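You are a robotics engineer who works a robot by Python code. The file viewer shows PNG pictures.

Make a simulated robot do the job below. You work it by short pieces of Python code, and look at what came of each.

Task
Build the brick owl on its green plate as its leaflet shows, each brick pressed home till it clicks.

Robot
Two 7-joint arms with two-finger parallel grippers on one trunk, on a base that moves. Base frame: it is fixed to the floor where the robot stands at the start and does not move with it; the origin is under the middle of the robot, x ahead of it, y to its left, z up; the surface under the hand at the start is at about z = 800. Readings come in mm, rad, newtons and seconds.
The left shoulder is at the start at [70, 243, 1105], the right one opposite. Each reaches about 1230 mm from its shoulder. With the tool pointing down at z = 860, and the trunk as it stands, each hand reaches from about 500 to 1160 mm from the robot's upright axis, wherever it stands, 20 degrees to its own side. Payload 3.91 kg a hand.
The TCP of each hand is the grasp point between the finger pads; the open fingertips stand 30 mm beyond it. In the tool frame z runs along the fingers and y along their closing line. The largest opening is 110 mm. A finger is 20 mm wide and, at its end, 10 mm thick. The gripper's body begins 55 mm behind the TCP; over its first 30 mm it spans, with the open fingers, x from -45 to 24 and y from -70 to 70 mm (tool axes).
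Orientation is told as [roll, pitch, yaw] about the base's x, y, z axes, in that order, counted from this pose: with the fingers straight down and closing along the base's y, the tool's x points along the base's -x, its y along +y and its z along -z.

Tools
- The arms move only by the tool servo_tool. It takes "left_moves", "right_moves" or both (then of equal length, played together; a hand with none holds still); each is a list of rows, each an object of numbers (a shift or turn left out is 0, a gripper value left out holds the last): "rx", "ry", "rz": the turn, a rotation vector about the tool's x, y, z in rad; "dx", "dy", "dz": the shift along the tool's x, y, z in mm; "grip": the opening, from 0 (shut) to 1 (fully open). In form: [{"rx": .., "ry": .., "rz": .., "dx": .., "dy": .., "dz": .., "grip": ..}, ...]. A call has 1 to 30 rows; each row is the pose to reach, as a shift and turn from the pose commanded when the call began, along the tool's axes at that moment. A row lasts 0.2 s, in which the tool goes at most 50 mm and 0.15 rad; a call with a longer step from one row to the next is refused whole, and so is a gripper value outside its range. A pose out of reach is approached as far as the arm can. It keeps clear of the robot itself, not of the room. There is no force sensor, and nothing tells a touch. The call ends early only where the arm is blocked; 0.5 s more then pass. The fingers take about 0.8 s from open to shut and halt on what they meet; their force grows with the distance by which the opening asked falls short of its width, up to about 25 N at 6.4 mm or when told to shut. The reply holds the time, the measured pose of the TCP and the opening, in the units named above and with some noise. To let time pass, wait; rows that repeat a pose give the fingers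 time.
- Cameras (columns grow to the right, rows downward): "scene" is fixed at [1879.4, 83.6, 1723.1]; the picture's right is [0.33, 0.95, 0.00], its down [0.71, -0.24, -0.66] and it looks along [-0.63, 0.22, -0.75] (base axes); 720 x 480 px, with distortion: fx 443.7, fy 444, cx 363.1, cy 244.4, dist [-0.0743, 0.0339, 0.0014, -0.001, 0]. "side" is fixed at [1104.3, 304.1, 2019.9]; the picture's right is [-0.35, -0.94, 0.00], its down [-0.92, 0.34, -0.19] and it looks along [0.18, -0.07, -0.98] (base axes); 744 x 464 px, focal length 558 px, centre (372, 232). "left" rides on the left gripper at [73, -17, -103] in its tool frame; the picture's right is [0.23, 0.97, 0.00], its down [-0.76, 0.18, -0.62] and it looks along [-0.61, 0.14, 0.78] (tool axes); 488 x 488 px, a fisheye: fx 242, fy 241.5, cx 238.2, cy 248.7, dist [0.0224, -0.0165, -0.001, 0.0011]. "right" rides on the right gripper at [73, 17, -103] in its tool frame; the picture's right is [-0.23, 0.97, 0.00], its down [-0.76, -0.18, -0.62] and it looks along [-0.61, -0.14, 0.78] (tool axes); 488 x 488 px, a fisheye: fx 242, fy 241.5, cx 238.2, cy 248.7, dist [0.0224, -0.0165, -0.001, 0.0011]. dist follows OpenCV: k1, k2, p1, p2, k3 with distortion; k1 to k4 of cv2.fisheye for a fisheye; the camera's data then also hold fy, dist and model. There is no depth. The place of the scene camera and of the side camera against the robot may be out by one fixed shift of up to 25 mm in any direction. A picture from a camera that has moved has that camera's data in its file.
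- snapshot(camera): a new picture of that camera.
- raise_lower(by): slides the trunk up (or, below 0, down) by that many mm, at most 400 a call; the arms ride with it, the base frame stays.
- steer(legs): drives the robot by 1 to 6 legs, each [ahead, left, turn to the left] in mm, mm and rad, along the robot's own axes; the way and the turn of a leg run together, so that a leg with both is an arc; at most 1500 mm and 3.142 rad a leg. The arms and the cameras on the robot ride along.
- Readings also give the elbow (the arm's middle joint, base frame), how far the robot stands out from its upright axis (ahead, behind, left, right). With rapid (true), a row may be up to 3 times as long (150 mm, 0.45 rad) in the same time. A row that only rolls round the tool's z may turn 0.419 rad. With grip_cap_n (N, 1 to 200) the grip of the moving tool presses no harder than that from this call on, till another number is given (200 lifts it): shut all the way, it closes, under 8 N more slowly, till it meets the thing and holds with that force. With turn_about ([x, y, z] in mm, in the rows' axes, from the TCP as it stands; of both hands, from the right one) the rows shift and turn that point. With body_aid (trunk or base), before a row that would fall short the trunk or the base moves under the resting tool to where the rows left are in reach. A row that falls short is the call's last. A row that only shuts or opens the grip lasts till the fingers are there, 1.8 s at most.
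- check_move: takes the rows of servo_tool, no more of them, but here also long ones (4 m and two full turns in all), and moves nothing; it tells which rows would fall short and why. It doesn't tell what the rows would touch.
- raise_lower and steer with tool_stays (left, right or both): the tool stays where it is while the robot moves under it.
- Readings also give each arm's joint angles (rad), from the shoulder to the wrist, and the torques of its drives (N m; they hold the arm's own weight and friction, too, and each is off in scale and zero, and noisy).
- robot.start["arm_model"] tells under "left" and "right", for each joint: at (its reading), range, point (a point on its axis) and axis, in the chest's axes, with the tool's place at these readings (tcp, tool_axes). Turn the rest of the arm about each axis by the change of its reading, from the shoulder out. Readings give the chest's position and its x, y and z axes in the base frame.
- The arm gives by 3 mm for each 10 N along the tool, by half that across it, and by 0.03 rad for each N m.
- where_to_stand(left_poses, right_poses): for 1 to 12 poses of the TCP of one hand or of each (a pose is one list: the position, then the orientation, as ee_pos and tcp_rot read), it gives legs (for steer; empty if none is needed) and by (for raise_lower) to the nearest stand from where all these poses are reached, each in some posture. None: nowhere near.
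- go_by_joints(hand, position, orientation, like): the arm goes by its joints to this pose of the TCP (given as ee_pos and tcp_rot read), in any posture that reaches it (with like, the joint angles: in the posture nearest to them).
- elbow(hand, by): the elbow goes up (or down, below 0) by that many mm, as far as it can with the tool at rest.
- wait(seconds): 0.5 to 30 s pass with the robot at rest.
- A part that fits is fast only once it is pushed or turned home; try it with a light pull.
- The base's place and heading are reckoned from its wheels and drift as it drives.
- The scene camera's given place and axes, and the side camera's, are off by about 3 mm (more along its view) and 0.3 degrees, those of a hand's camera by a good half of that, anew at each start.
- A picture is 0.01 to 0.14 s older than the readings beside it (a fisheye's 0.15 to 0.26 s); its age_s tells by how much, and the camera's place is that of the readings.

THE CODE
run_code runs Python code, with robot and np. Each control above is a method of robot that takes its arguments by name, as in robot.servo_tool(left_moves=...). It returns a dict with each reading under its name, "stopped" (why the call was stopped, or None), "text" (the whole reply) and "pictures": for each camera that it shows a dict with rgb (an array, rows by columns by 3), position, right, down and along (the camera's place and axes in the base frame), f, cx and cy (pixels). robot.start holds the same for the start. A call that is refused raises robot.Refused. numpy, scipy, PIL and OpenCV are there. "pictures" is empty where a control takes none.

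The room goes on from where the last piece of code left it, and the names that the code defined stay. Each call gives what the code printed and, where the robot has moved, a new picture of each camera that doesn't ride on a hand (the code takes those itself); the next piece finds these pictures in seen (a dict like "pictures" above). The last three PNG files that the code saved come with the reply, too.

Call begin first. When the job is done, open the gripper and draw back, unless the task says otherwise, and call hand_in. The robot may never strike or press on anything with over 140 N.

Request:
begin()

```text
The code runs in /workdir/runs/start0.
time: 0.0
left_ee_pos: [713.5, 469.7, 1083.2]
left_tcp_rot: [0.0, 0.001, 0.0]
left_grip_width: 110.1
left_joint angles: [1.332, 1.127, -0.918, 1.831, 1.574, -2.012, 0.668]
left_joint torques: [36.19, 9.66, 12.66, -3.65, 0.34, -0.17, -0.01]
left_elbow: [328.0, 717.7, 1066.3]
right_ee_pos: [728.3, -123.5, 1114.3]
right_tcp_rot: [-0.001, 0.002, 0.0]
right_grip_width: 110.1
right_joint angles: [1.508, 0.63, -1.086, 1.843, -1.504, 2.012, -1.929]
right_joint torques: [36.73, 2.85, 11.45, 1.83, 0.13, -0.34, -0.47]
right_elbow: [528.3, -534.4, 1091.6]
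trunk travel left (down, up): [-550.0, 390.0]
robot x, y, heading: [0.0, -3.7, 0.0]
stands out: [789.0, 270.0, 815.0, 626.0]
chest position: [10.6, 1.3, 1103.6]
chest axes: [[1.0, 0.0, -0.0095], [0.0, 1.0, -0.0021], [0.0095, 0.0021, 1.0]]
at 0 s; pictures: scene, side
```

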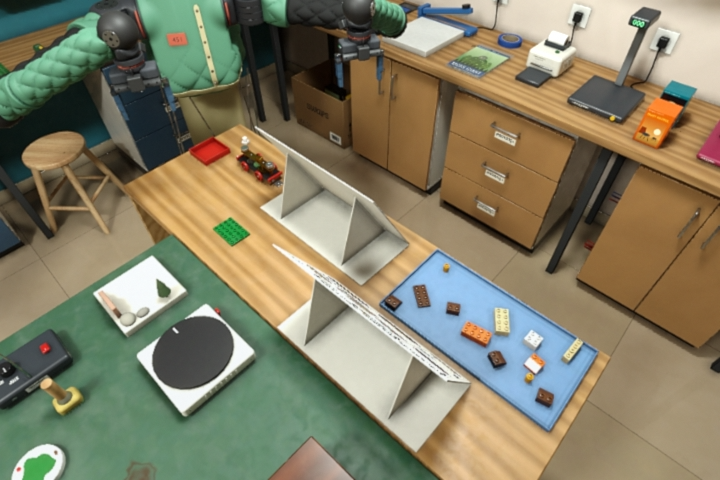

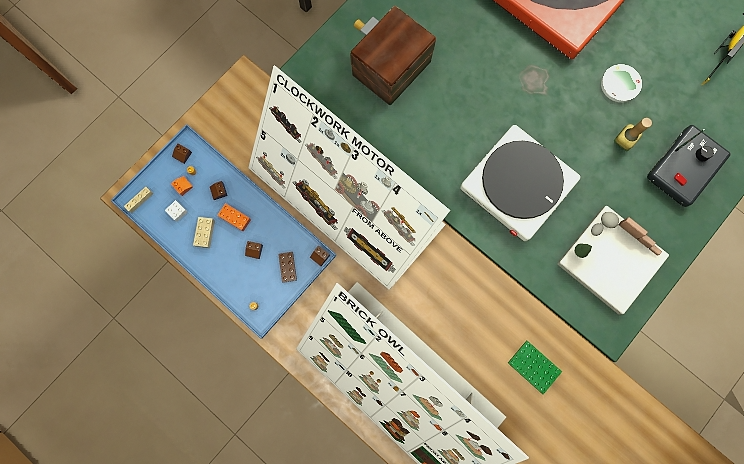

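```python
import numpy as np, cv2, json
from PIL import Image
print({k:(v if k not in('pictures','text') else None) for k,v in robot.start.items()})
for c,p in robot.start['pictures'].items():
    print(c,{k:v for k,v in p.items() if k!='rgb'})
for c in ['left','right']:
    r=robot.snapshot(camera=c)
    p=r['pictures'][c]
    print(c,{k:v for k,v in p.items() if k!='rgb'})
    Image.fromarray(p['rgb']).resize((976,976),Image.LANCZOS).save(f'{c}.png')
p=robot.start['pictures']['side']
Image.fromarray(p['rgb'][260:464,280:560]).resize((1400,1020),Image.LANCZOS).save('s.png')
```

```text
{'stopped': None, 'text': None, 'time': 0.0, 'left_ee_pos': [713.5, 469.7, 1083.2], 'left_tcp_rot': [0.0, 0.001, 0.0], 'left_grip_width': 110.1, 'left_joint angles': [1.332, 1.127, -0.918, 1.831, 1.574, -2.012, 0.668], 'left_joint torques': [36.19, 9.66, 12.66, -3.65, 0.34, -0.17, -0.01], 'left_elbow': [328.0, 717.7, 1066.3], 'right_ee_pos': [728.3, -123.5, 1114.3], 'right_tcp_rot': [-0.001, 0.002, 0.0], 'right_grip_width': 110.1, 'right_joint angles': [1.508, 0.63, -1.086, 1.843, -1.504, 2.012, -1.929], 'right_joint torques': [36.73, 2.85, 11.45, 1.83, 0.13, -0.34, -0.47], 'right_elbow': [528.3, -534.4, 1091.6], 'trunk travel left (down, up)': [-550.0, 390.0], 'robot x, y, heading': [0.0, -3.7, 0.0], 'stands out': [789.0, 270.0, 815.0, 626.0], 'chest position': [10.6, 1.3, 1103.6], 'chest axes': [[1.0, 0.0, -0.0095], [0.0, 1.0, -0.0021], [0.0095, 0.0021, 1.0]], 'pictures': None, 'arm_model': {'left': {'at': [1.33204, 1.12766, -0.91857, 1.8305, 1.57464, -2.01202, 0.66898], 'range': [[-1.15192, 2.96706], [-0.40143, 2.56563], [-2.56563, 2.56563], [0.03491, 2.51327], [-2.86234, 2.86234], [-2.00713, 2.00713], [-3.00197, 3.00197]], 'point': [[59.5, 153.6, 1.6], [59.5, 240.2, 1.8], [127.3, 386.8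, -13.7], [316.4, 716.2, -34.0], [451.5, 655.5, 36.5], [689.7, 464.7, 185.1], [690.7, 464.9, 130.1]], 'axis': [[0.0, -1.0, -0.0021], [0.2272, -0.002, 0.9738], [-0.4176, -0.9036, 0.0956], [0.3535, -0.2584, -0.899], [-0.7017, 0.5623, -0.4375], [-0.62, -0.7845, -0.0139], [-0.0177, -0.0037, 0.9998]], 'slides': [False, False, False, False, False, False, False], 'tcp': [693.1, 465.4, -4.9], 'tool_axes': [[-0.9998, -0.0001, -0.0177], [-0.0001, 1.0, 0.0037], [0.0177, 0.0037, -0.9998]]}, 'right': {'at': [1.50727, 0.62989, -1.08472, 1.84254, -1.50535, 2.01289, -1.92841], 'range': [[-1.15192, 2.96706], [-0.40143, 2.56563], [-2.56563, 2.56563], [0.03491, 2.51327], [-2.86234, 2.86234], [-2.00713, 2.00713], [-3.00197, 3.00197]], 'point': [[59.5, -158.2, 1.0], [59.5, -244.8, 0.8], [190.4, -340.3, -6.5], [516.2, -536.8, -7.1], [599.8, -415.7, 65.2], [704.6, -128.7, 213.1], [705.6, -128.5, 158.1]], 'axis': [[0.0, -1.0, -0.0021], [-0.054, 0.0021, -0.9985], [0.8069, -0.5889, -0.0449], [-0.227, -0.3794, 0.897], [0.3087, 0.8455, 0.4357], [-0.9365, 0.3502, -0.0159], [0.018, 0.0027, -0.9998]], 'slides': [False, False, False, False, False, False, False], 'tcp': [708.0, -128.1, 23.2], 'tool_axes': [[-0.9998, 0.0001, -0.018], [0.0001, 1.0, 0.0027], [0.018, 0.0027, -0.9998]]}}}
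scene {'position': array([1879.4,   83.6, 1723.1]), 'right': array([0.3259, 0.9454, 0.    ]), 'down': array([ 0.7085, -0.2442, -0.6621]), 'along': array([-0.6259,  0.2158, -0.7494]), 'f': 443.7, 'cx': 363.1, 'cy': 244.4, 'fy': 444.0, 'dist': array([-0.0743,  0.0339,  0.0014, -0.001 ,  0.    ]), 'model': 'radial', 'age_s': 0.102}
right {'position': array([ 657.5, -106.7, 1216.9]), 'right': array([2.279e-01, 9.737e-01, 3.000e-04]), 'down': array([ 0.7623, -0.1786,  0.6221]), 'along': array([ 0.6058, -0.1416, -0.7829]), 'f': 242.0, 'cx': 238.2, 'cy': 248.7, 'fy': 241.5, 'dist': array([ 0.0224, -0.0165, -0.001 ,  0.0011]), 'model': 'fisheye', 'age_s': 0.199}
left {'position': array([ 639.7,  451.7, 1187.3]), 'right': array([-2.270e-01,  9.739e-01,  2.000e-04]), 'down': array([0.7626, 0.1776, 0.6221]), 'along': array([ 0.6058,  0.1414, -0.783 ]), 'f': 242.0, 'cx': 238.2, 'cy': 248.7, 'fy': 241.5, 'dist': array([ 0.0224, -0.0165, -0.001 ,  0.0011]), 'model': 'fisheye', 'age_s': 0.19}
side {'position': array([1104.3,  304.1, 2019.9]), 'right': array([-0.3507, -0.9365,  0.    ]), 'down': array([-0.9188,  0.3441, -0.1936]), 'along': array([ 0.1813, -0.0679, -0.9811]), 'f': 558.5, 'cx': 372.0, 'cy': 232.0, 'age_s': 0.103}
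left {'position': array([ 639.7,  451.7, 1187.3]), 'right': array([-2.270e-01,  9.739e-01,  2.000e-04]), 'down': array([0.7626, 0.1776, 0.6221]), 'along': array([ 0.6058,  0.1414, -0.783 ]), 'f': 242.0, 'cx': 238.2, 'cy': 248.7, 'fy': 241.5, 'dist': array([ 0.0224, -0.0165, -0.001 ,  0.0011]), 'model': 'fisheye', 'age_s': 0.19}
right {'position': array([ 657.5, -106.7, 1216.9]), 'right': array([2.279e-01, 9.737e-01, 3.000e-04]), 'down': array([ 0.7623, -0.1786,  0.6221]), 'along': array([ 0.6058, -0.1416, -0.7829]), 'f': 242.0, 'cx': 238.2, 'cy': 248.7, 'fy': 241.5, 'dist': array([ 0.0224, -0.0165, -0.001 ,  0.0011]), 'model': 'fisheye', 'age_s': 0.199}
at 0 s; pictures: left.png, right.png, s.png
```

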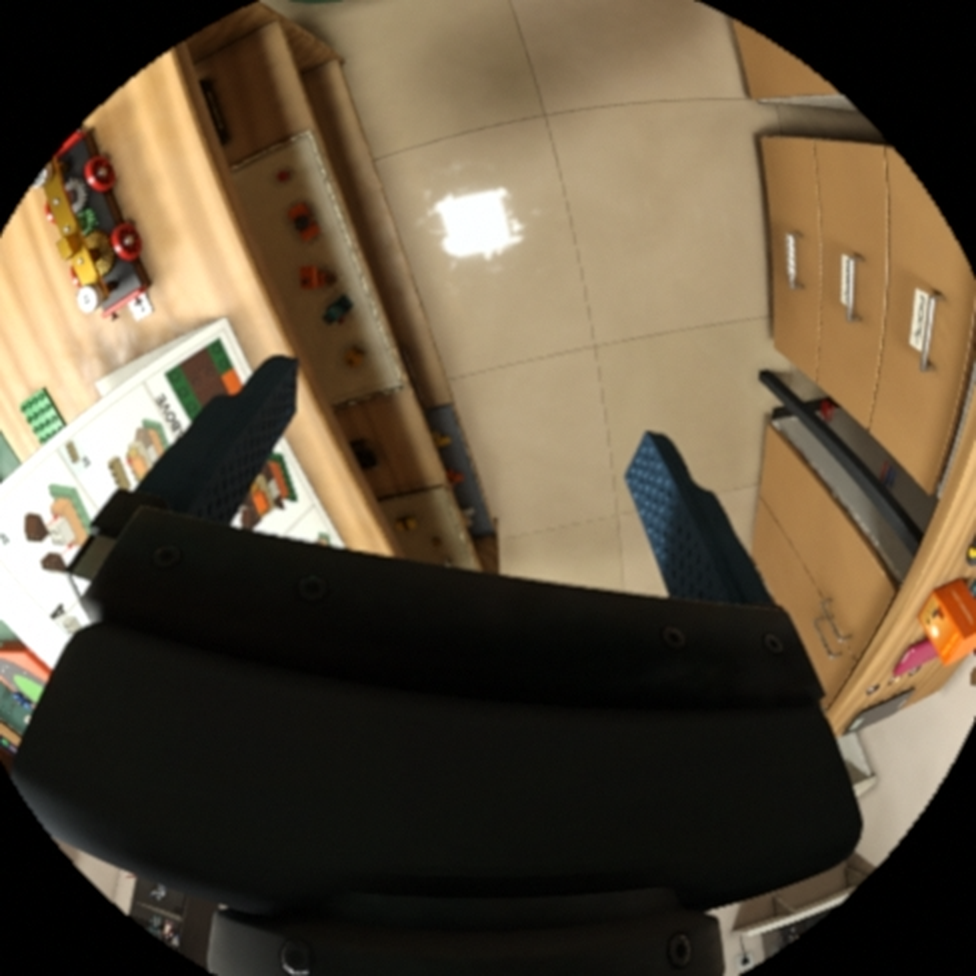

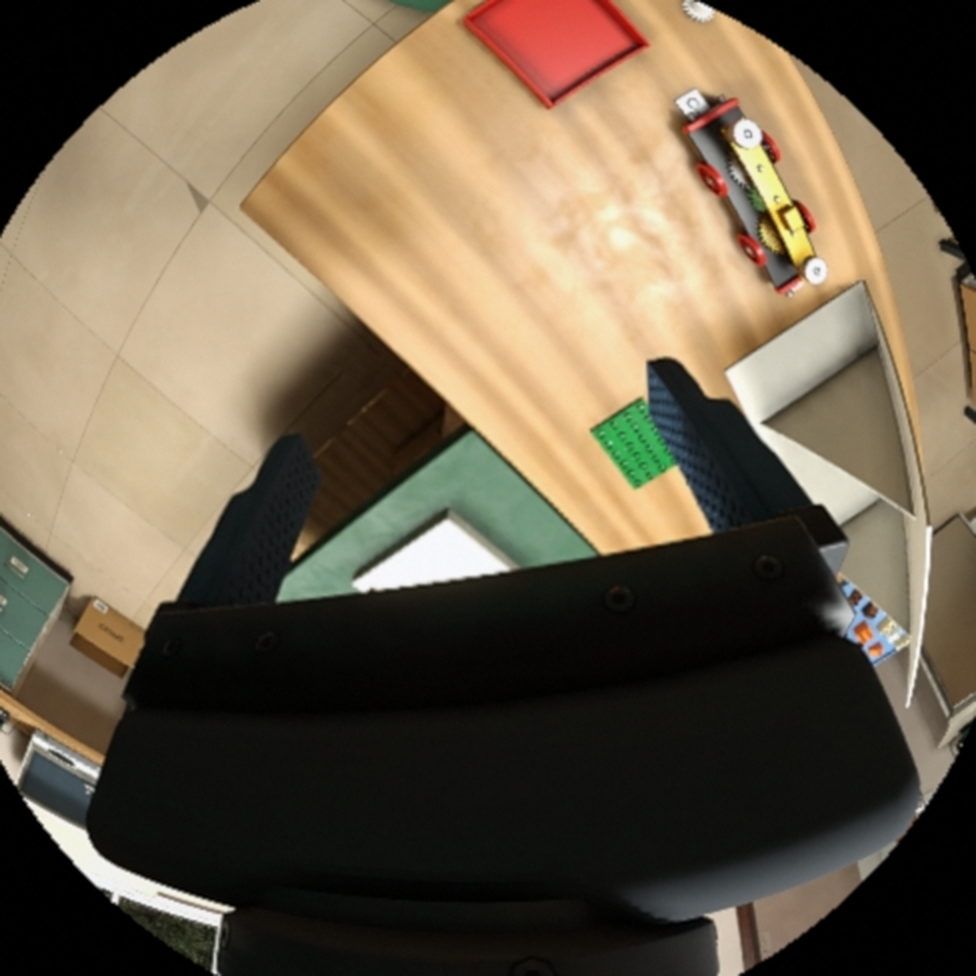

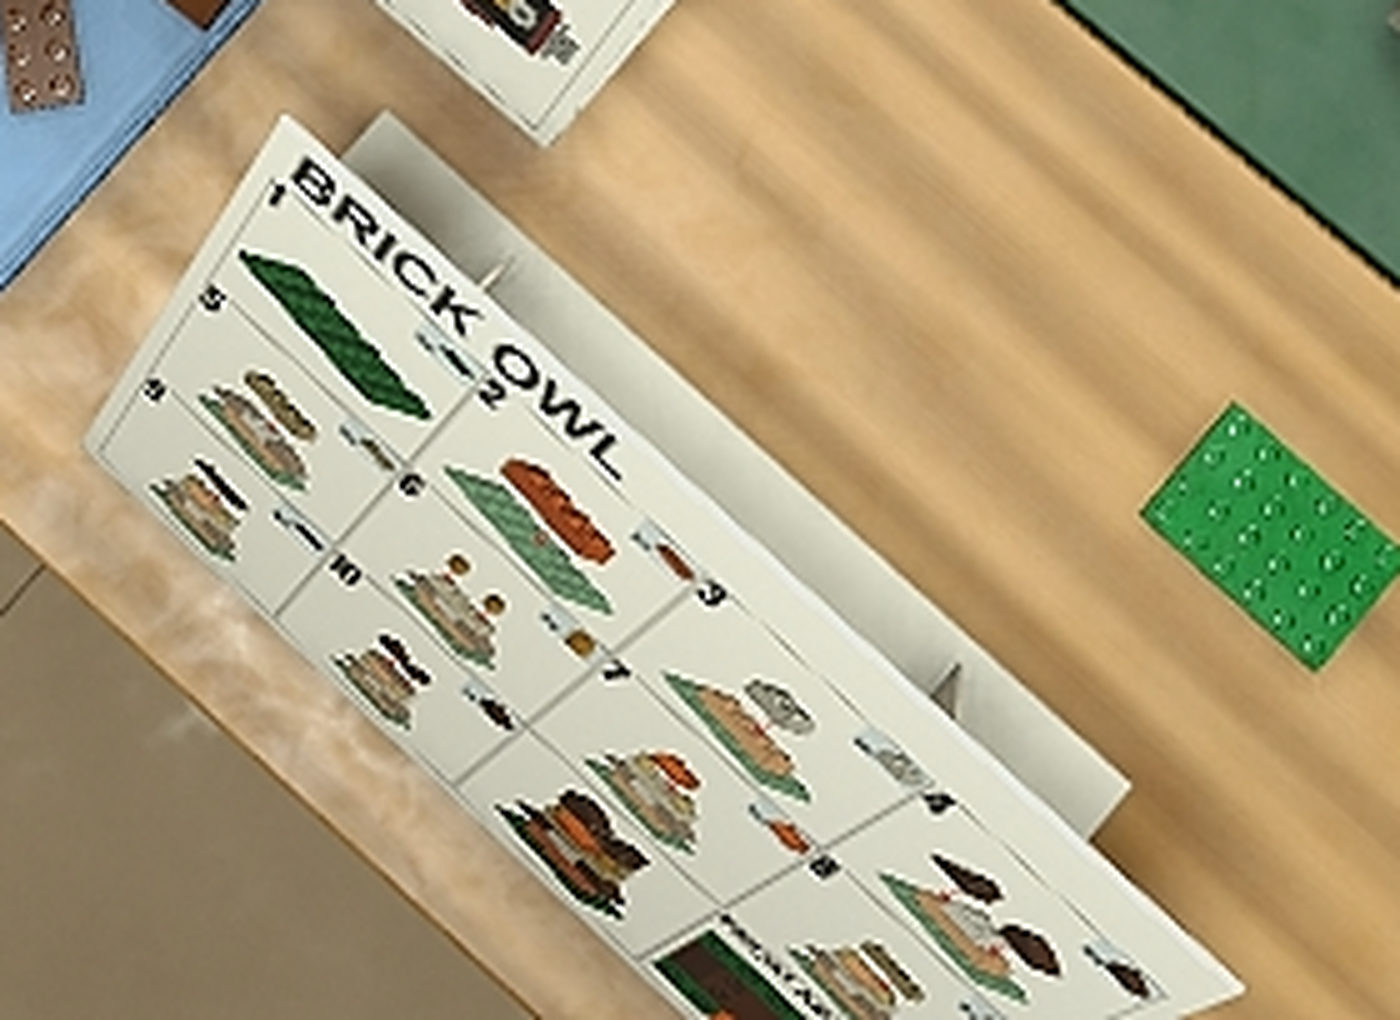

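```python
from scipy.spatial.transform import Rotation as Rot
from scipy.optimize import least_squares
np.set_printoptions(precision=2,suppress=True,linewidth=160)
def Kof(p): return np.array([[p['f'],0,p['cx']],[0,p.get('fy',p['f']),p['cy']],[0,0,1.]])
def Rcam(p):
    M=np.array([p['right'],p['down'],p['along']],float).T
    U,_,V=np.linalg.svd(M); return U@V
def rays(p,uv):
    uv=np.array(uv,float).reshape(-1,1,2)
    K=Kof(p)
    if p.get('model')=='fisheye':
        x=(uv[:,0,0]-K[0,2])/K[0,0]; y=(uv[:,0,1]-K[1,2])/K[1,1]
        td=np.hypot(x,y); t=td.copy(); k=p['dist']
        for i in range(20):
            t=td/(1+k[0]*t**2+k[1]*t**4+k[2]*t**6+k[3]*t**8)
        s=np.sin(t)/np.maximum(td,1e-9)
        d=np.stack([x*s,y*s,np.cos(t)],1)
    else:
        n=cv2.undistortPoints(uv,K,np.array(p.get('dist',np.zeros(5)),float))[:,0]
        d=np.c_[n,np.ones(len(n))]; d/=np.linalg.norm(d,axis=1)[:,None]
    return d@Rcam(p).T
def proj(p,P):
    P=np.array(P,float).reshape(-1,3)
    c=(P-p['position'])@Rcam(p); K=Kof(p)
    if p.get('model')=='fisheye':
        r=np.hypot(c[:,0],c[:,1]); t=np.arctan2(r,c[:,2]); k=p['dist']
        td=t*(1+k[0]*t**2+k[1]*t**4+k[2]*t**6+k[3]*t**8)
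        s=td/np.maximum(r,1e-9)
        return np.c_[c[:,0]*s*K[0,0]+K[0,2],c[:,1]*s*K[1,1]+K[1,2]]
    return cv2.projectPoints(c,np.zeros(3),np.zeros(3),K,np.array(p.get('dist',np.zeros(5)),float))[0][:,0]
def onz(p,uv,z):
    d=rays(p,uv); t=(z-p['position'][2])/d[:,2]
    return p['position']+d*t[:,None]
def tri(obs):
    A=np.zeros((3,3));b=np.zeros(3)
    for p,uv in obs:
        d=rays(p,uv)[0]; M=np.eye(3)-np.outer(d,d); A+=M;b+=M@p['position']
    X=np.linalg.solve(A,b)
    return X,[np.round(proj(p,X)[0]-uv,1) for p,uv in obs]
sc=robot.start['pictures']['scene']; sd=robot.start['pictures']['side']
print('plate',onz(sd,[(527,340),(561,372),(543,394),(508,362)],803))
print('plate',onz(sc,[(231,217),(250,234),(232,246),(213,229)],803))
print('tray',onz(sd,[(186,125),(336,254),(264,338),(111,201)],810))
print('tray',onz(sc,[(438,250),(599,351),(550,431),(380,304)],810))
print('table',onz(sd,[(244,55),(100,198),(360,462),(744,464)],800))
print('table',onz(sc,[(124,186),(240,124),(610,356)],800))
print('owl top',tri([(sd,(337,283)),(sc,(373,203))]),tri([(sd,(529,458)),(sc,(255,127))]))
print('owl bot',tri([(sd,(297,348)),(sc,(409,243))]))
print('clock top',tri([(sd,(275,66)),(sc,(447,381))]),tri([(sd,(450,210)),(sc,(273,245))]))
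def ortho(p,x0,x1,y0,y1,z,s=1.0):
    xs=np.arange(x1,x0,-1/s); ys=np.arange(y1,y0,-1/s)
    X,Y=np.meshgrid(xs,ys,indexing='ij')
    uv=proj(p,np.c_[X.ravel(),Y.ravel(),np.full(X.size,z)]).reshape(X.shape+(2,)).astype(np.float32)
    return cv2.remap(p['rgb'],uv[...,0],uv[...,1],cv2.INTER_CUBIC)
Image.fromarray(np.hstack([ortho(sc,300,2000,-500,1300,800,.5),ortho(sd,300,2000,-500,1300,800,.5)])).save('o.png')
Image.fromarray(sd['rgb'][115:345,100:345]).resize((1225,1150),Image.LANCZOS).save('s.png')
Image.fromarray(sc['rgb'][240:440,370:610]).resize((1200,1000),Image.LANCZOS).save('s2.png')
```

```text
plate [[992.35  -8.05 803.  ]
 [906.1  -48.77 803.  ]
 [878.36   5.14 803.  ]
 [964.41  48.13 803.  ]]
plate [[882.11  15.85 803.  ]
 [968.96  58.02 803.  ]
 [997.81   2.93 803.  ]
 [914.05 -40.33 803.  ]]
tray [[1711.97  532.33  810.  ]
 [1309.53  311.47  810.  ]
 [1193.14  516.29  810.  ]
 [1598.3   741.32  810.  ]]
tray [[1202.37  532.73  810.  ]
 [1604.1   755.15  810.  ]
 [1719.42  541.76  810.  ]
 [1314.89  322.17  810.  ]]
table [[1837.58  354.09  800.  ]
 [1617.82  766.29  800.  ]
 [ 886.34  412.11  800.  ]
 [ 605.59 -326.52  800.  ]]
table [[ 620.74 -294.77  800.  ]
 [ 397.16  112.51  800.  ]
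 [1620.61  778.83  800.  ]]
owl top (array([1220.06,  329.3 , 1062.05]), [array([-2.4,  0.1]), array([-1.9,  0.1])]) (array([ 844.35,  135.34, 1062.81]), [array([-2.9,  0.3]), array([-1.8, -0.2])])
owl bot (array([1150.74,  462.84,  808.64]), [array([-2.7,  0.1]), array([-2. ,  0.2])])
clock top (array([1640.3 ,  300.61, 1062.98]), [array([-2.6, -0.2]), array([-3. ,  0.2])]) (array([1270.55,   99.86, 1064.06]), [array([-2.4,  0.4]), array([-2.1, -0.1])])
at 0 s; pictures: o.png, s.png, s2.png
```

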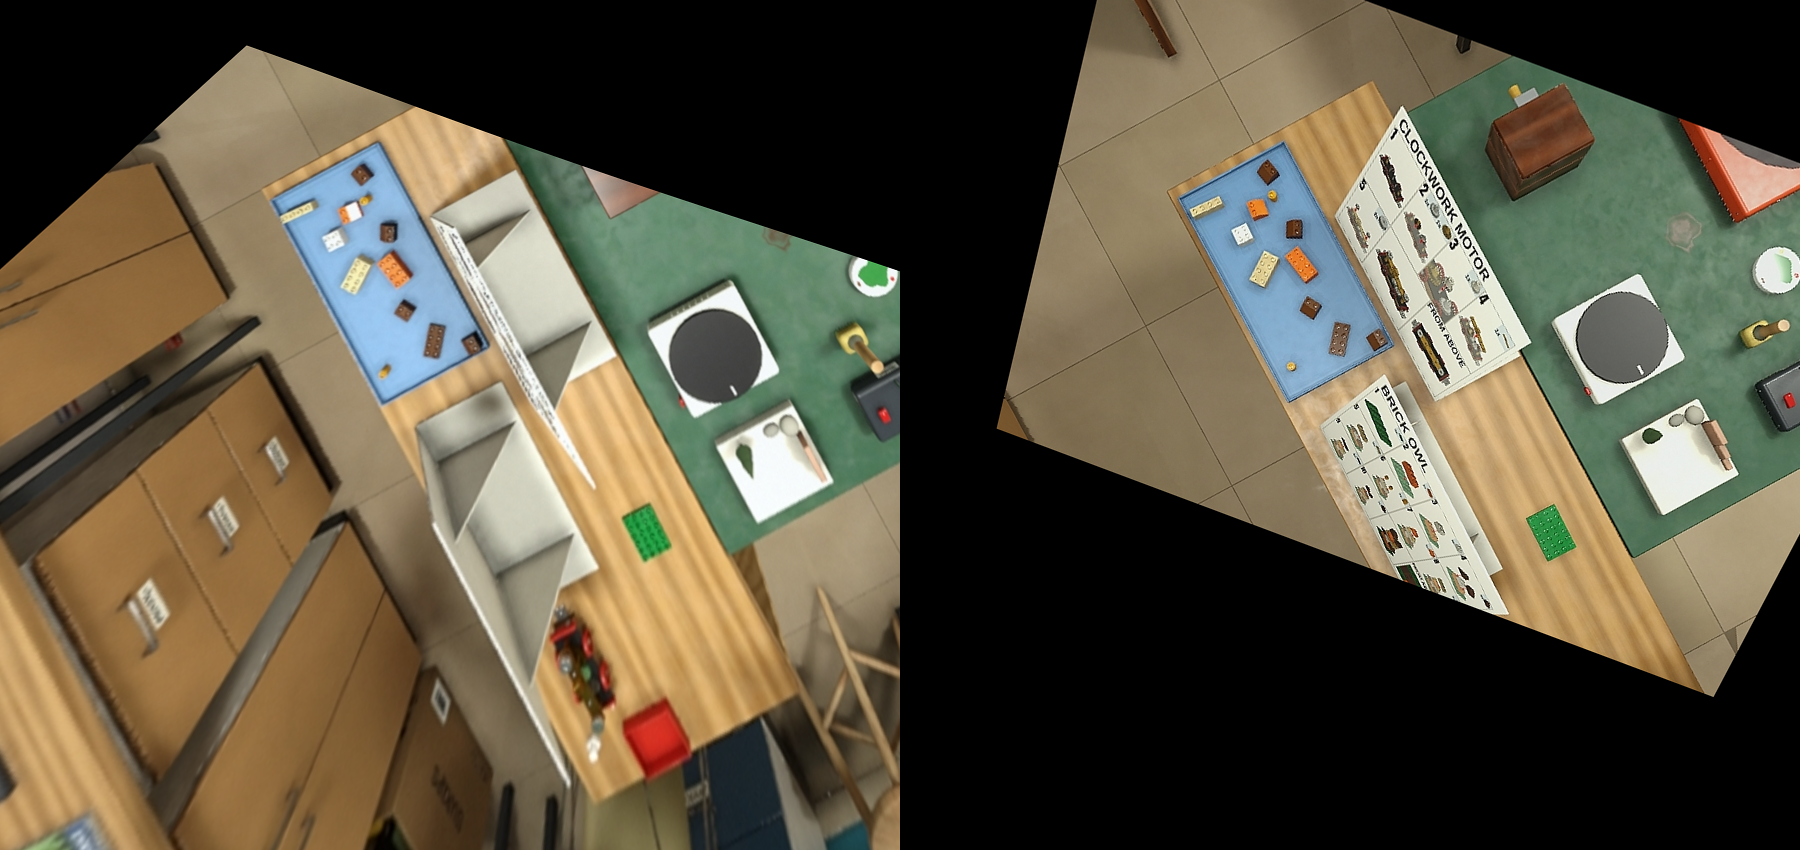

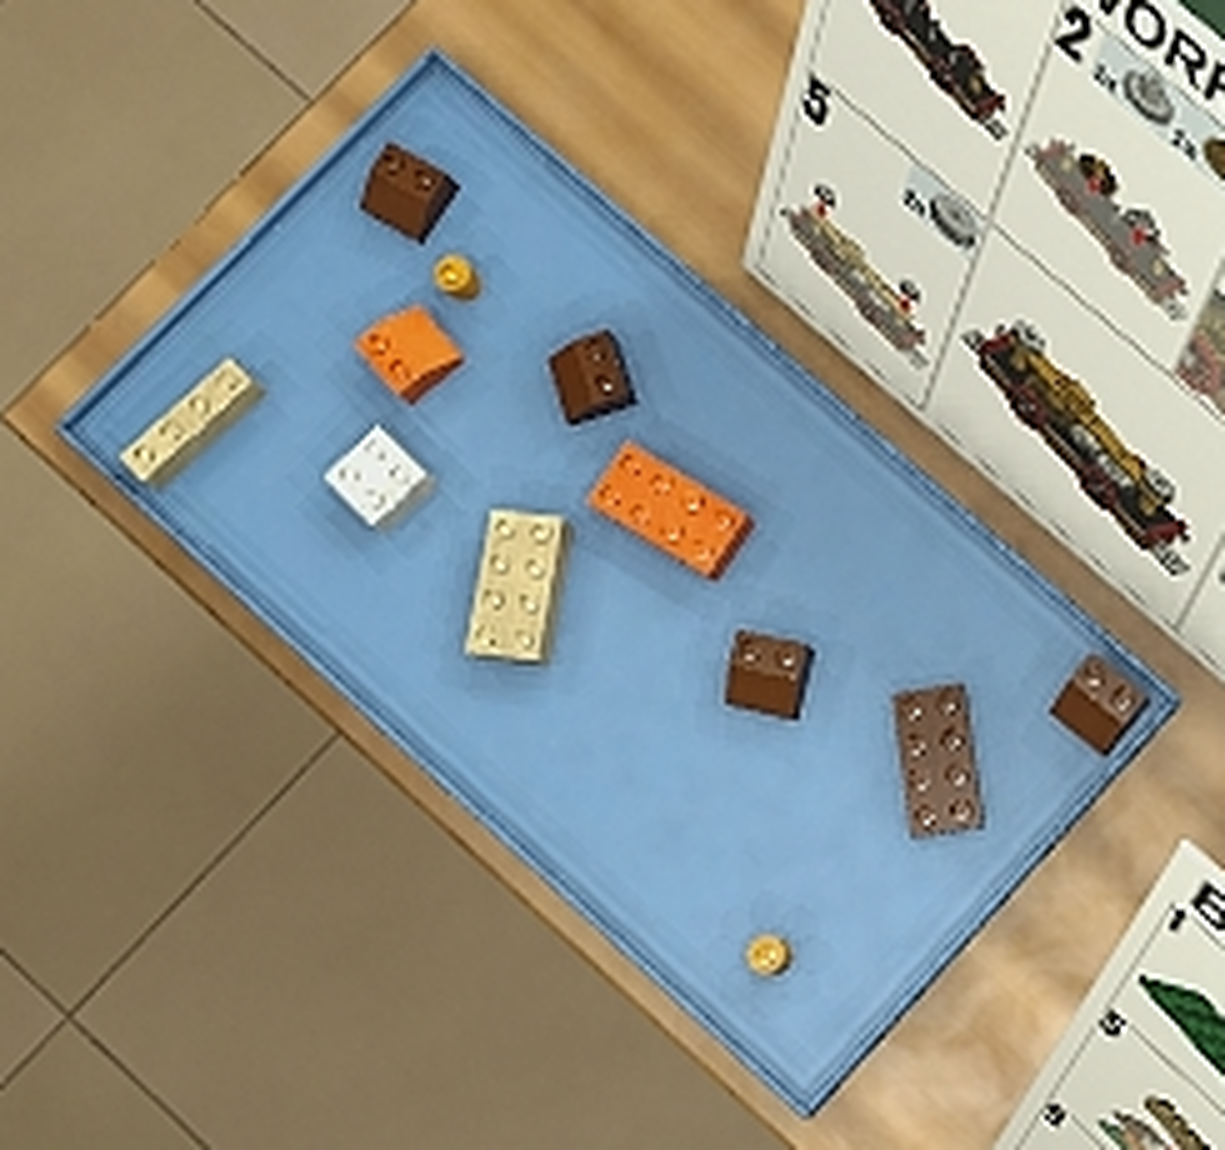

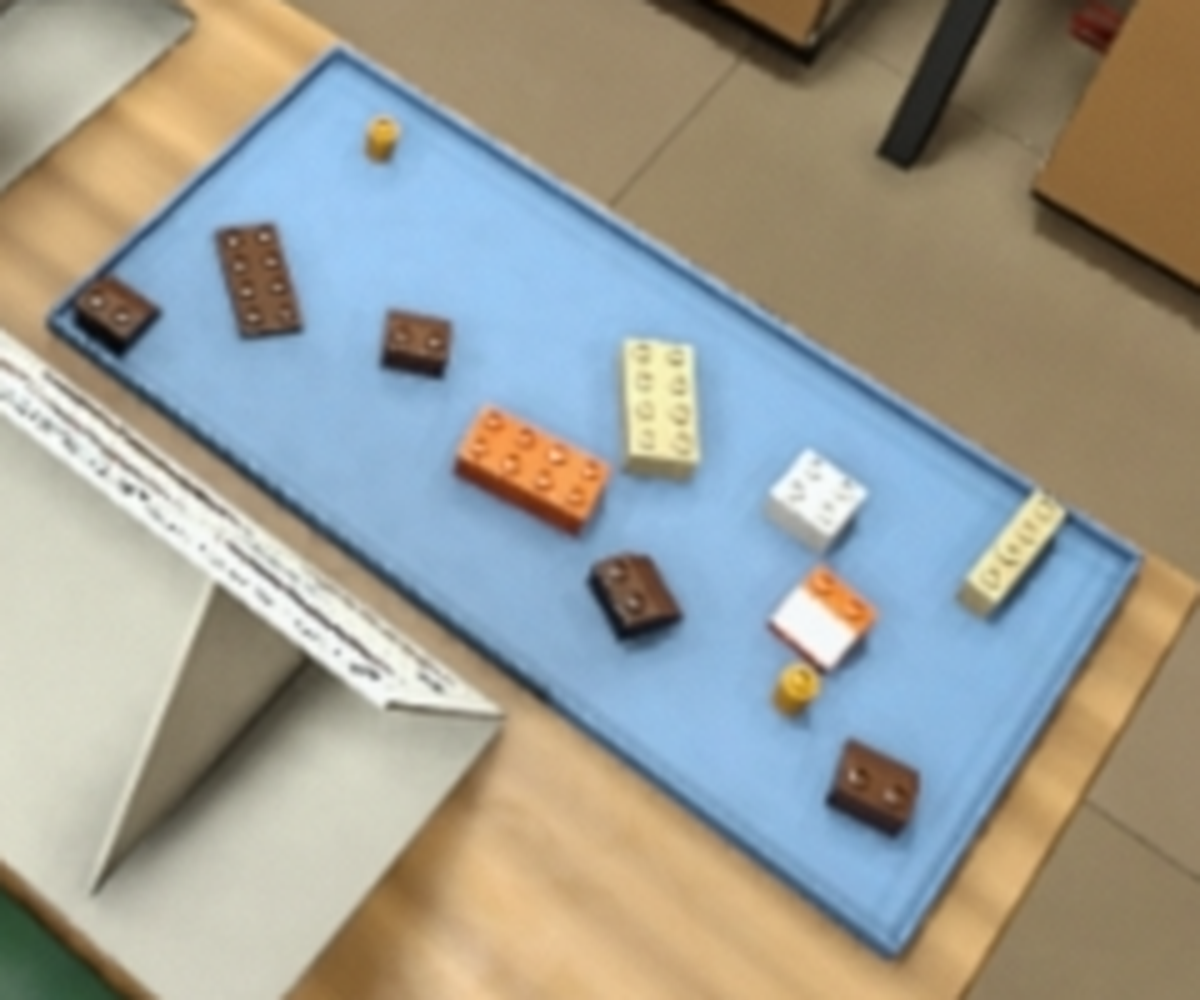

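```python
import time
TH=np.radians(28.6); U=np.array([np.cos(TH),np.sin(TH),0]); N=np.array([-np.sin(TH),np.cos(TH),0]); Z=np.array([0,0,1.])
def un(P):
    P=np.array(P,float).reshape(-1,3); return np.c_[P@U,P@N,P[:,2]]
def W(u,n,z): return U*u+N*n+Z*z
print('cab floor',un(onz(sc,[(441,202),(531,250),(577,276),(700,343),(550,272),(432,194),(352,152),(340,148),(297,123),(260,122),(287,120)],0)))
print('counter top',un(onz(sc,[(410,62),(600,140),(719,195)],800)))
print('table',un(onz(sc,[(124,186),(240,124),(610,356)],800)))
print('stool',un(onz(sc,[(47,238),(108,233),(130,197)],0)))
R0=np.diag([-1.,1,-1])
def rpy2R(r): return Rot.from_euler('xyz',r).as_matrix()@R0
def R2rpy(R): return Rot.from_matrix(R@R0).as_euler('xyz')
last=dict(robot.start)
def upd(r):
    global last
    if 'left_ee_pos' in r: last=r
    if r.get('stopped'): print('STOPPED:',r['stopped'])
    return r
def pose(h,r=None):
    r=r or last
    return np.array(r[h+'_ee_pos'],float),rpy2R(r[h+'_tcp_rot'])
r=robot.snapshot(camera='left'); print(r['text']); print(r.keys())
sn=0.868*N+0.497*Z; sup=-0.497*N+0.868*Z
def leafpose(u,s,d):
    # camera d mm in front of the sheet point (u, s up from the bottom); tool z into the sheet, tool x up the sheet
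    zt=-sn; xt=sup; yt=np.cross(zt,xt); R=np.c_[xt,yt,zt]
    C=W(u,-145,808)+sup*s+sn*d
    return C-R@np.array([73,-17,-103]),R
for u in (900,1020,1150):
    P,R=leafpose(u,200,220)
    print(P,R2rpy(R),robot.where_to_stand(left_poses=[list(P)+list(R2rpy(R))])['text'])
```

```text
cab floor [[ 774.39  834.16    0.  ]
 [1332.59  856.85    0.  ]
 [1587.61  859.73    0.  ]
 [2171.28  881.77    0.  ]
 [1474.28  790.78    0.  ]
 [ 696.32  854.02    0.  ]
 [  81.86  831.43    0.  ]
 [  -4.51  810.28    0.  ]
 [-426.15  816.7     0.  ]
 [-628.15  653.55    0.  ]
 [-506.23  795.09    0.  ]]
counter top [[ 563.91  718.66  800.  ]
 [1433.55  726.58  800.  ]
 [1842.61  706.34  800.  ]]
table [[ 403.9  -555.94  800.  ]
 [ 402.56  -91.34  800.  ]
 [1795.68  -91.98  800.  ]]
stool [[-630.91 -817.59    0.  ]
 [-412.9  -570.81    0.  ]
 [-591.26 -345.31    0.  ]]
taken
dict_keys(['stopped', 'text', 'taken', 'pictures'])
[826.26 329.12 976.39] [0.   1.05 2.07] legs: []
by: 0.0
[931.62 386.56 976.39] [0.   1.05 2.07] legs: []
by: 0.0
[1045.76  448.79  976.39] [0.   1.05 2.07] legs: [[75.0, 75.0, 0.0], [0.0, 0.0, -0.262]]
by: 0.0
at 0 s; pictures: scene, side
```

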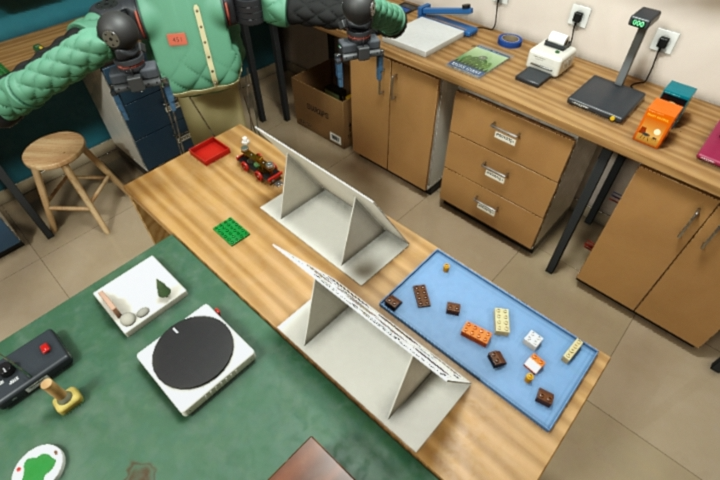

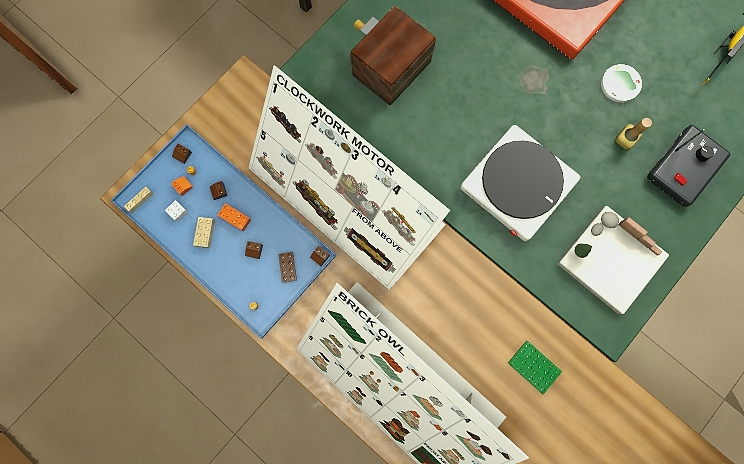

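```python
def mkrows(P0,Ra,P1,Rb,step=35,astep=0.11,grip=None,minrows=1):
    d=Ra.T@(np.array(P1)-P0); rv=Rot.from_matrix(Ra.T@Rb).as_rotvec()
    n=int(max(minrows,np.ceil(np.linalg.norm(d)/step),np.ceil(np.linalg.norm(rv)/astep)))
    rows=[]
    for i in range(1,n+1):
        f=i/n
        row=dict(dx=d[0]*f,dy=d[1]*f,dz=d[2]*f,rx=rv[0]*f,ry=rv[1]*f,rz=rv[2]*f)
        row={k:float(v) for k,v in row.items()}
        if grip is not None: row['grip']=float(grip)
        rows.append(row)
    return rows
def check(h,P,R,**k):
    P0,Ra=pose(h); rows=mkrows(P0,Ra,P,R,**k)
    if len(rows)>30: rows=mkrows(P0,Ra,P,R,step=1e4,astep=10,minrows=30)
    return robot.check_move(**{h+'_moves':rows})
def goto(h,P,R=None,step=35,astep=0.11,grip=None,verbose=True,**kw):
    P=np.array(P,float)
    if R is None: R=pose(h)[1]
    for it in range(6):
        P0,Ra=pose(h); rows=mkrows(P0,Ra,P,R,step,astep,grip)
        r=upd(robot.servo_tool(**{h+'_moves':rows[:30]},**kw))
        if r['stopped'] or len(rows)<=30: break
    P1,R1=pose(h)
    e=np.linalg.norm(P1-P); ea=np.linalg.norm(Rot.from_matrix(R1.T@R).as_rotvec())
    if verbose or e>3 or ea>0.03: print(h,'at',P1,'err %.1f mm %.3f rad'%(e,ea),'q',np.array(r[h+'_joint angles']))
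    return r
def snap(c):
    p=robot.snapshot(camera=c)['pictures'][c]
    return p
def save(img,name,s=1):
    im=Image.fromarray(np.clip(img,0,255).astype(np.uint8))
    if s!=1: im=im.resize((int(im.width*s),int(im.height*s)),Image.LANCZOS)
    im.save(name)
P,R=leafpose(960,230,300)
print(P,check('left',P,R)['text'])
```

```text
[ 852.84  405.72 1042.18] every row is in reach
at 0 s; pictures: scene, side
```

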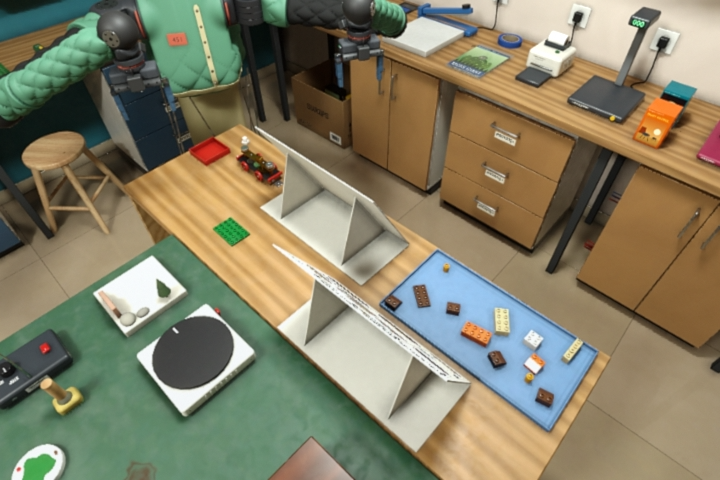

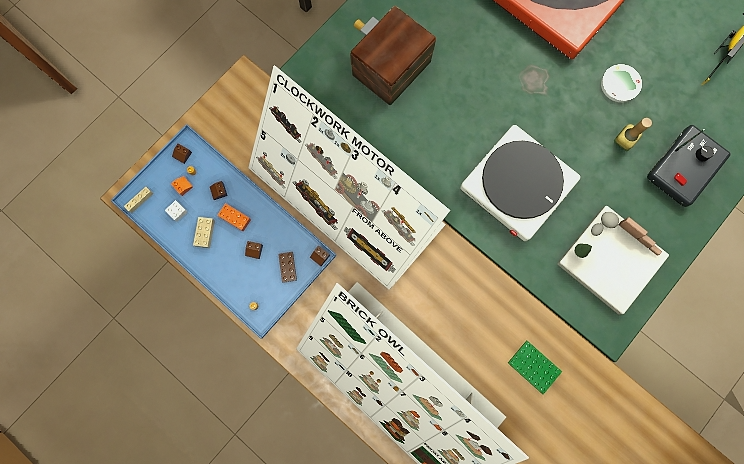

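```python
r=goto('left',P,R)
print(r['text'])
p=snap('left'); save(p['rgb'],'a.png',2)
def rect(p,O,ax,ay,x0,x1,y0,y1,s):
    xs=np.arange(x0,x1,1/s); ys=np.arange(y0,y1,1/s)
    X,Y=np.meshgrid(xs,ys)
    uv=proj(p,O+X.reshape(-1,1)*ax+Y.reshape(-1,1)*ay).reshape(X.shape+(2,)).astype(np.float32)
    return cv2.remap(p['rgb'],uv[...,0],uv[...,1],cv2.INTER_CUBIC)
LO=W(1229,-145,808)+sup*294
save(rect(p,LO,-U,-sup,-30,450,-30,320,3),'b.png')
```

```text
left at [ 851.5  406.  1045.1] err 3.2 mm 0.003 rad q [ 1.2   1.16 -1.01  1.66  2.11 -0.96  2.37]
time: 5.5
left_ee_pos: [851.5, 406.0, 1045.1]
left_tcp_rot: [-0.002, 1.048, 2.068]
left_grip_width: 110.1
left_joint angles: [1.199, 1.159, -1.011, 1.662, 2.107, -0.956, 2.365]
left_joint torques: [36.78, 14.7, 14.88, -1.39, 0.84, 0.57, -0.04]
left_elbow: [307.4, 726.4, 1036.6]
right_ee_pos: [728.2, -123.5, 1114.1]
right_tcp_rot: [-0.001, 0.002, 0.0]
right_grip_width: 110.1
right_joint angles: [1.499, 0.63, -1.082, 1.847, -1.511, 2.012, -1.929]
right_joint torques: [36.97, 1.74, 12.4, 0.35, 0.3, -0.26, -0.32]
right_elbow: [528.4, -535.3, 1093.2]
left joints allow a turn about the tool's z of: [5.411, -0.698]
trunk travel left (down, up): [-550.0, 390.0]
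robot x, y, heading: [0.0, -3.7, 0.0]
stands out: [923.0, 270.0, 817.0, 626.0]
chest position: [9.7, 1.3, 1110.5]
chest axes: [[1.0, 0.0, -0.0096], [0.0, 1.0, -0.0022], [0.0096, 0.0022, 1.0]]
at 5 s; pictures: scene, side, a.png, b.png
```

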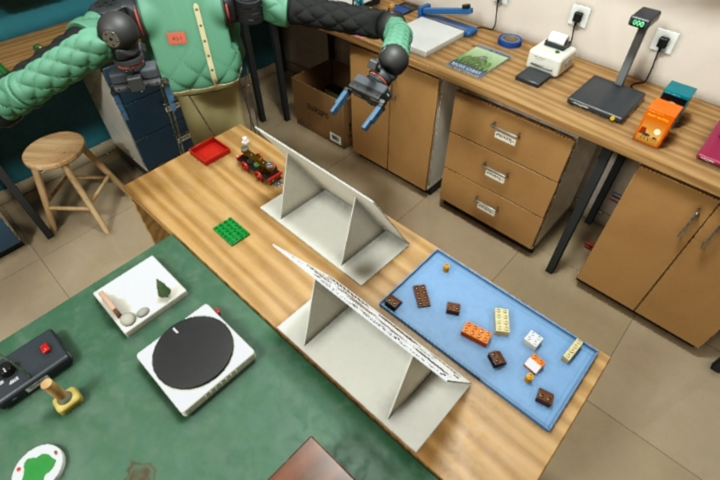

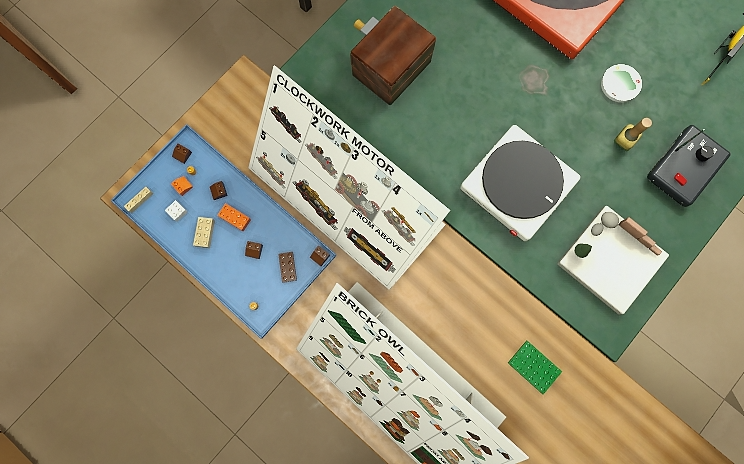

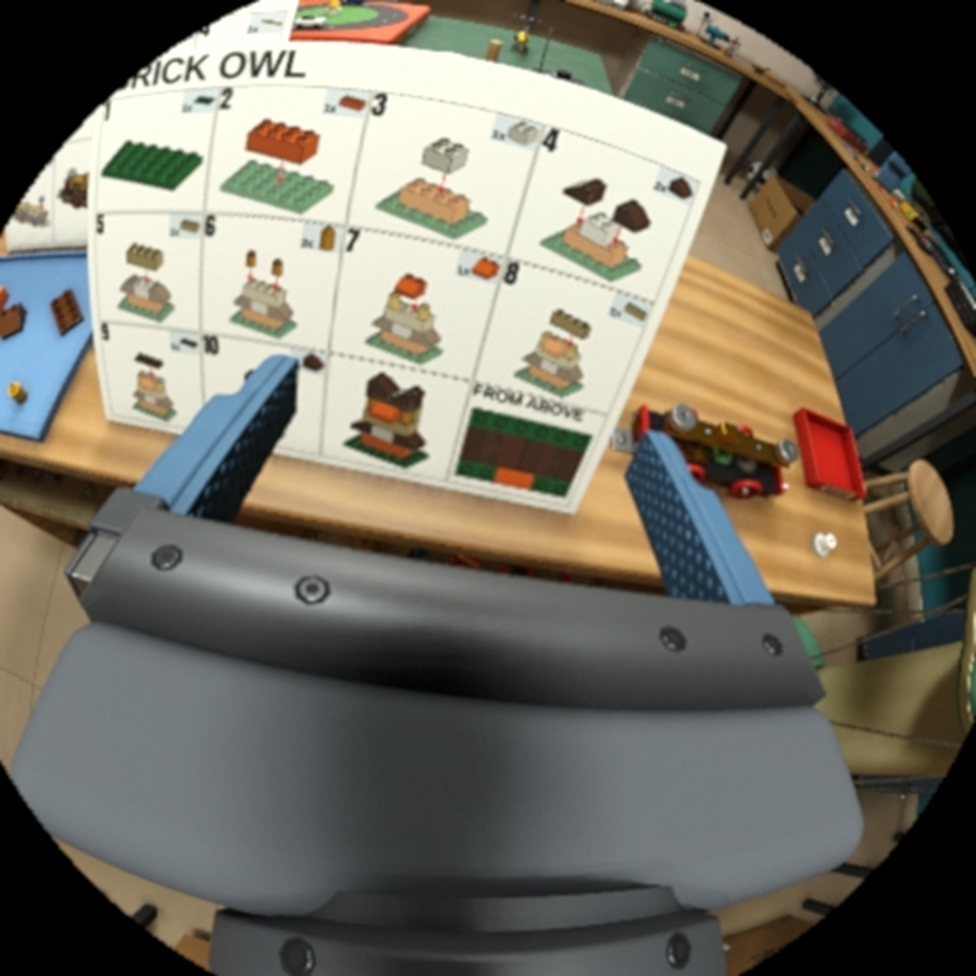

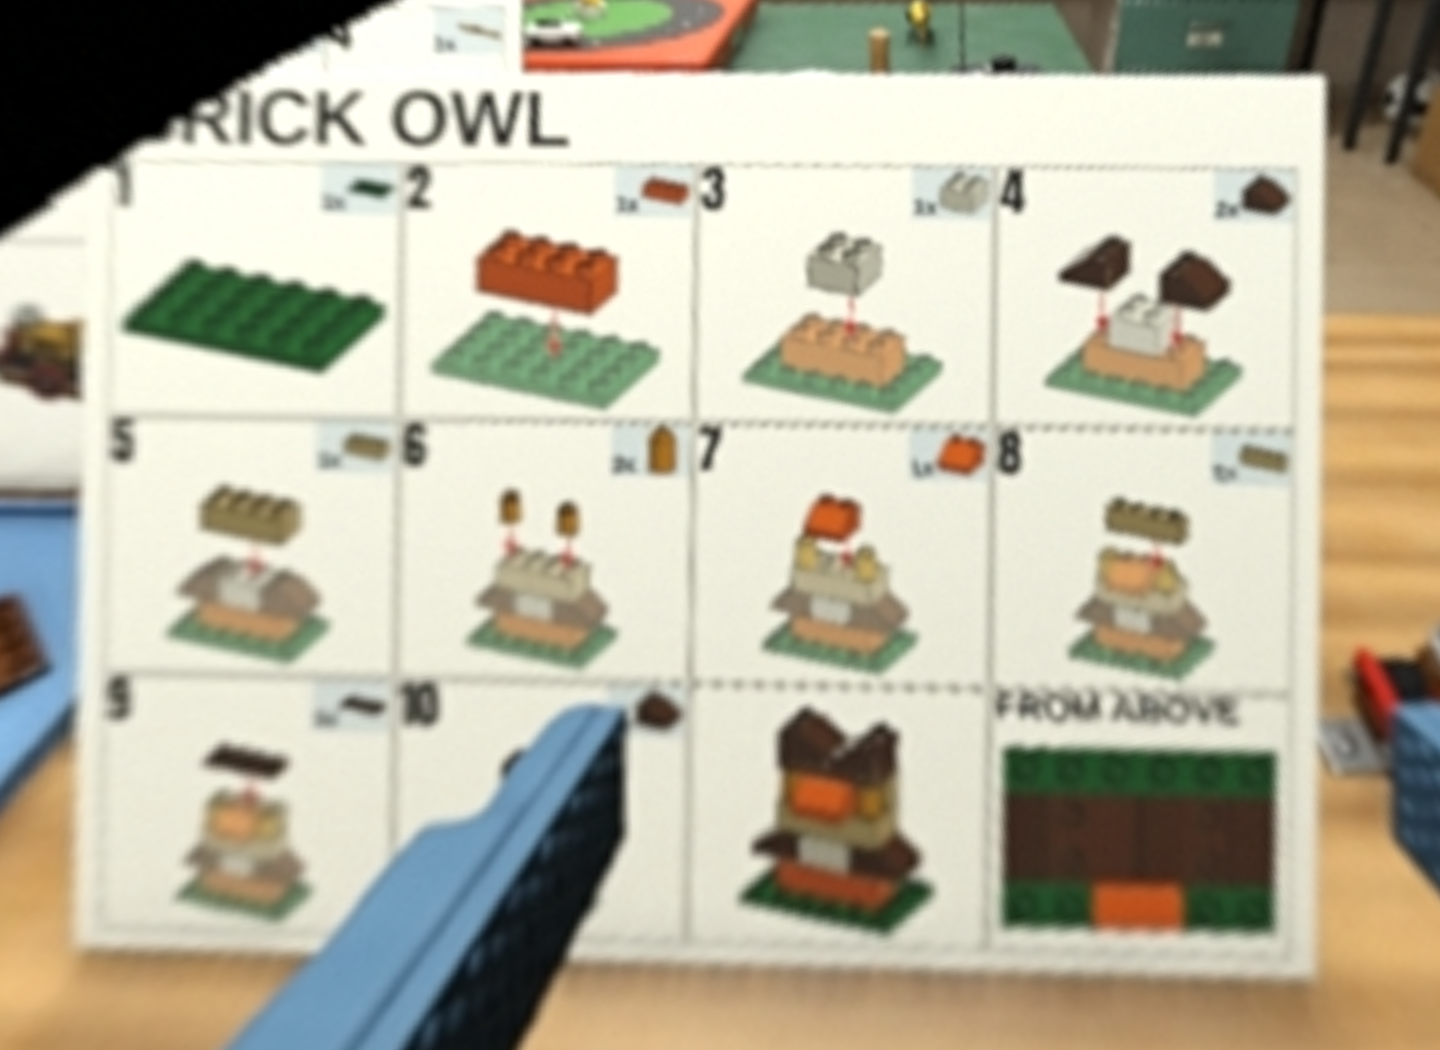

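```python
LP={}
for key,(u,s) in dict(a=(910,190),b=(1010,190),c=(1010,120),d=(910,115)).items():
    P,R=leafpose(u,s,180)
    t=check('left',P,R)['text']
    if 'every row' not in t: print(key,t); continue
    goto('left',P,R); robot.wait(seconds=0.5)
    ps=[snap('left') for i in range(3)]
    p=dict(ps[-1]); p['rgb']=np.mean([q['rgb'] for q in ps],0).astype(np.float32); LP[key]=p
save(rect(LP['a'],LO,-U,-sup,190,420,15,205,6),'a.png')
if 'b' in LP: save(rect(LP['b'],LO,-U,-sup,90,320,15,205,6),'b.png')
save(rect(LP['d'],LO,-U,-sup,190,420,105,295,6),'c.png')
```

```text
left at [850.3 308.  947.5] err 1.1 mm 0.001 rad q [ 1.13  1.08 -1.1   1.75  1.97 -0.77  2.44]
left at [934.8 355.2 948.4] err 2.4 mm 0.006 rad q [ 1.15  0.97 -1.04  1.48  2.04 -0.91  2.28]
left at [922.2 383.9 886.7] err 2.9 mm 0.010 rad q [ 1.05  1.   -1.03  1.47  2.08 -0.87  2.18]
left at [831.5 341.1 882.7] err 0.6 mm 0.006 rad q [ 0.99  1.12 -1.05  1.75  2.03 -0.73  2.3 ]
at 12 s; pictures: scene, side, a.png, b.png, c.png
```

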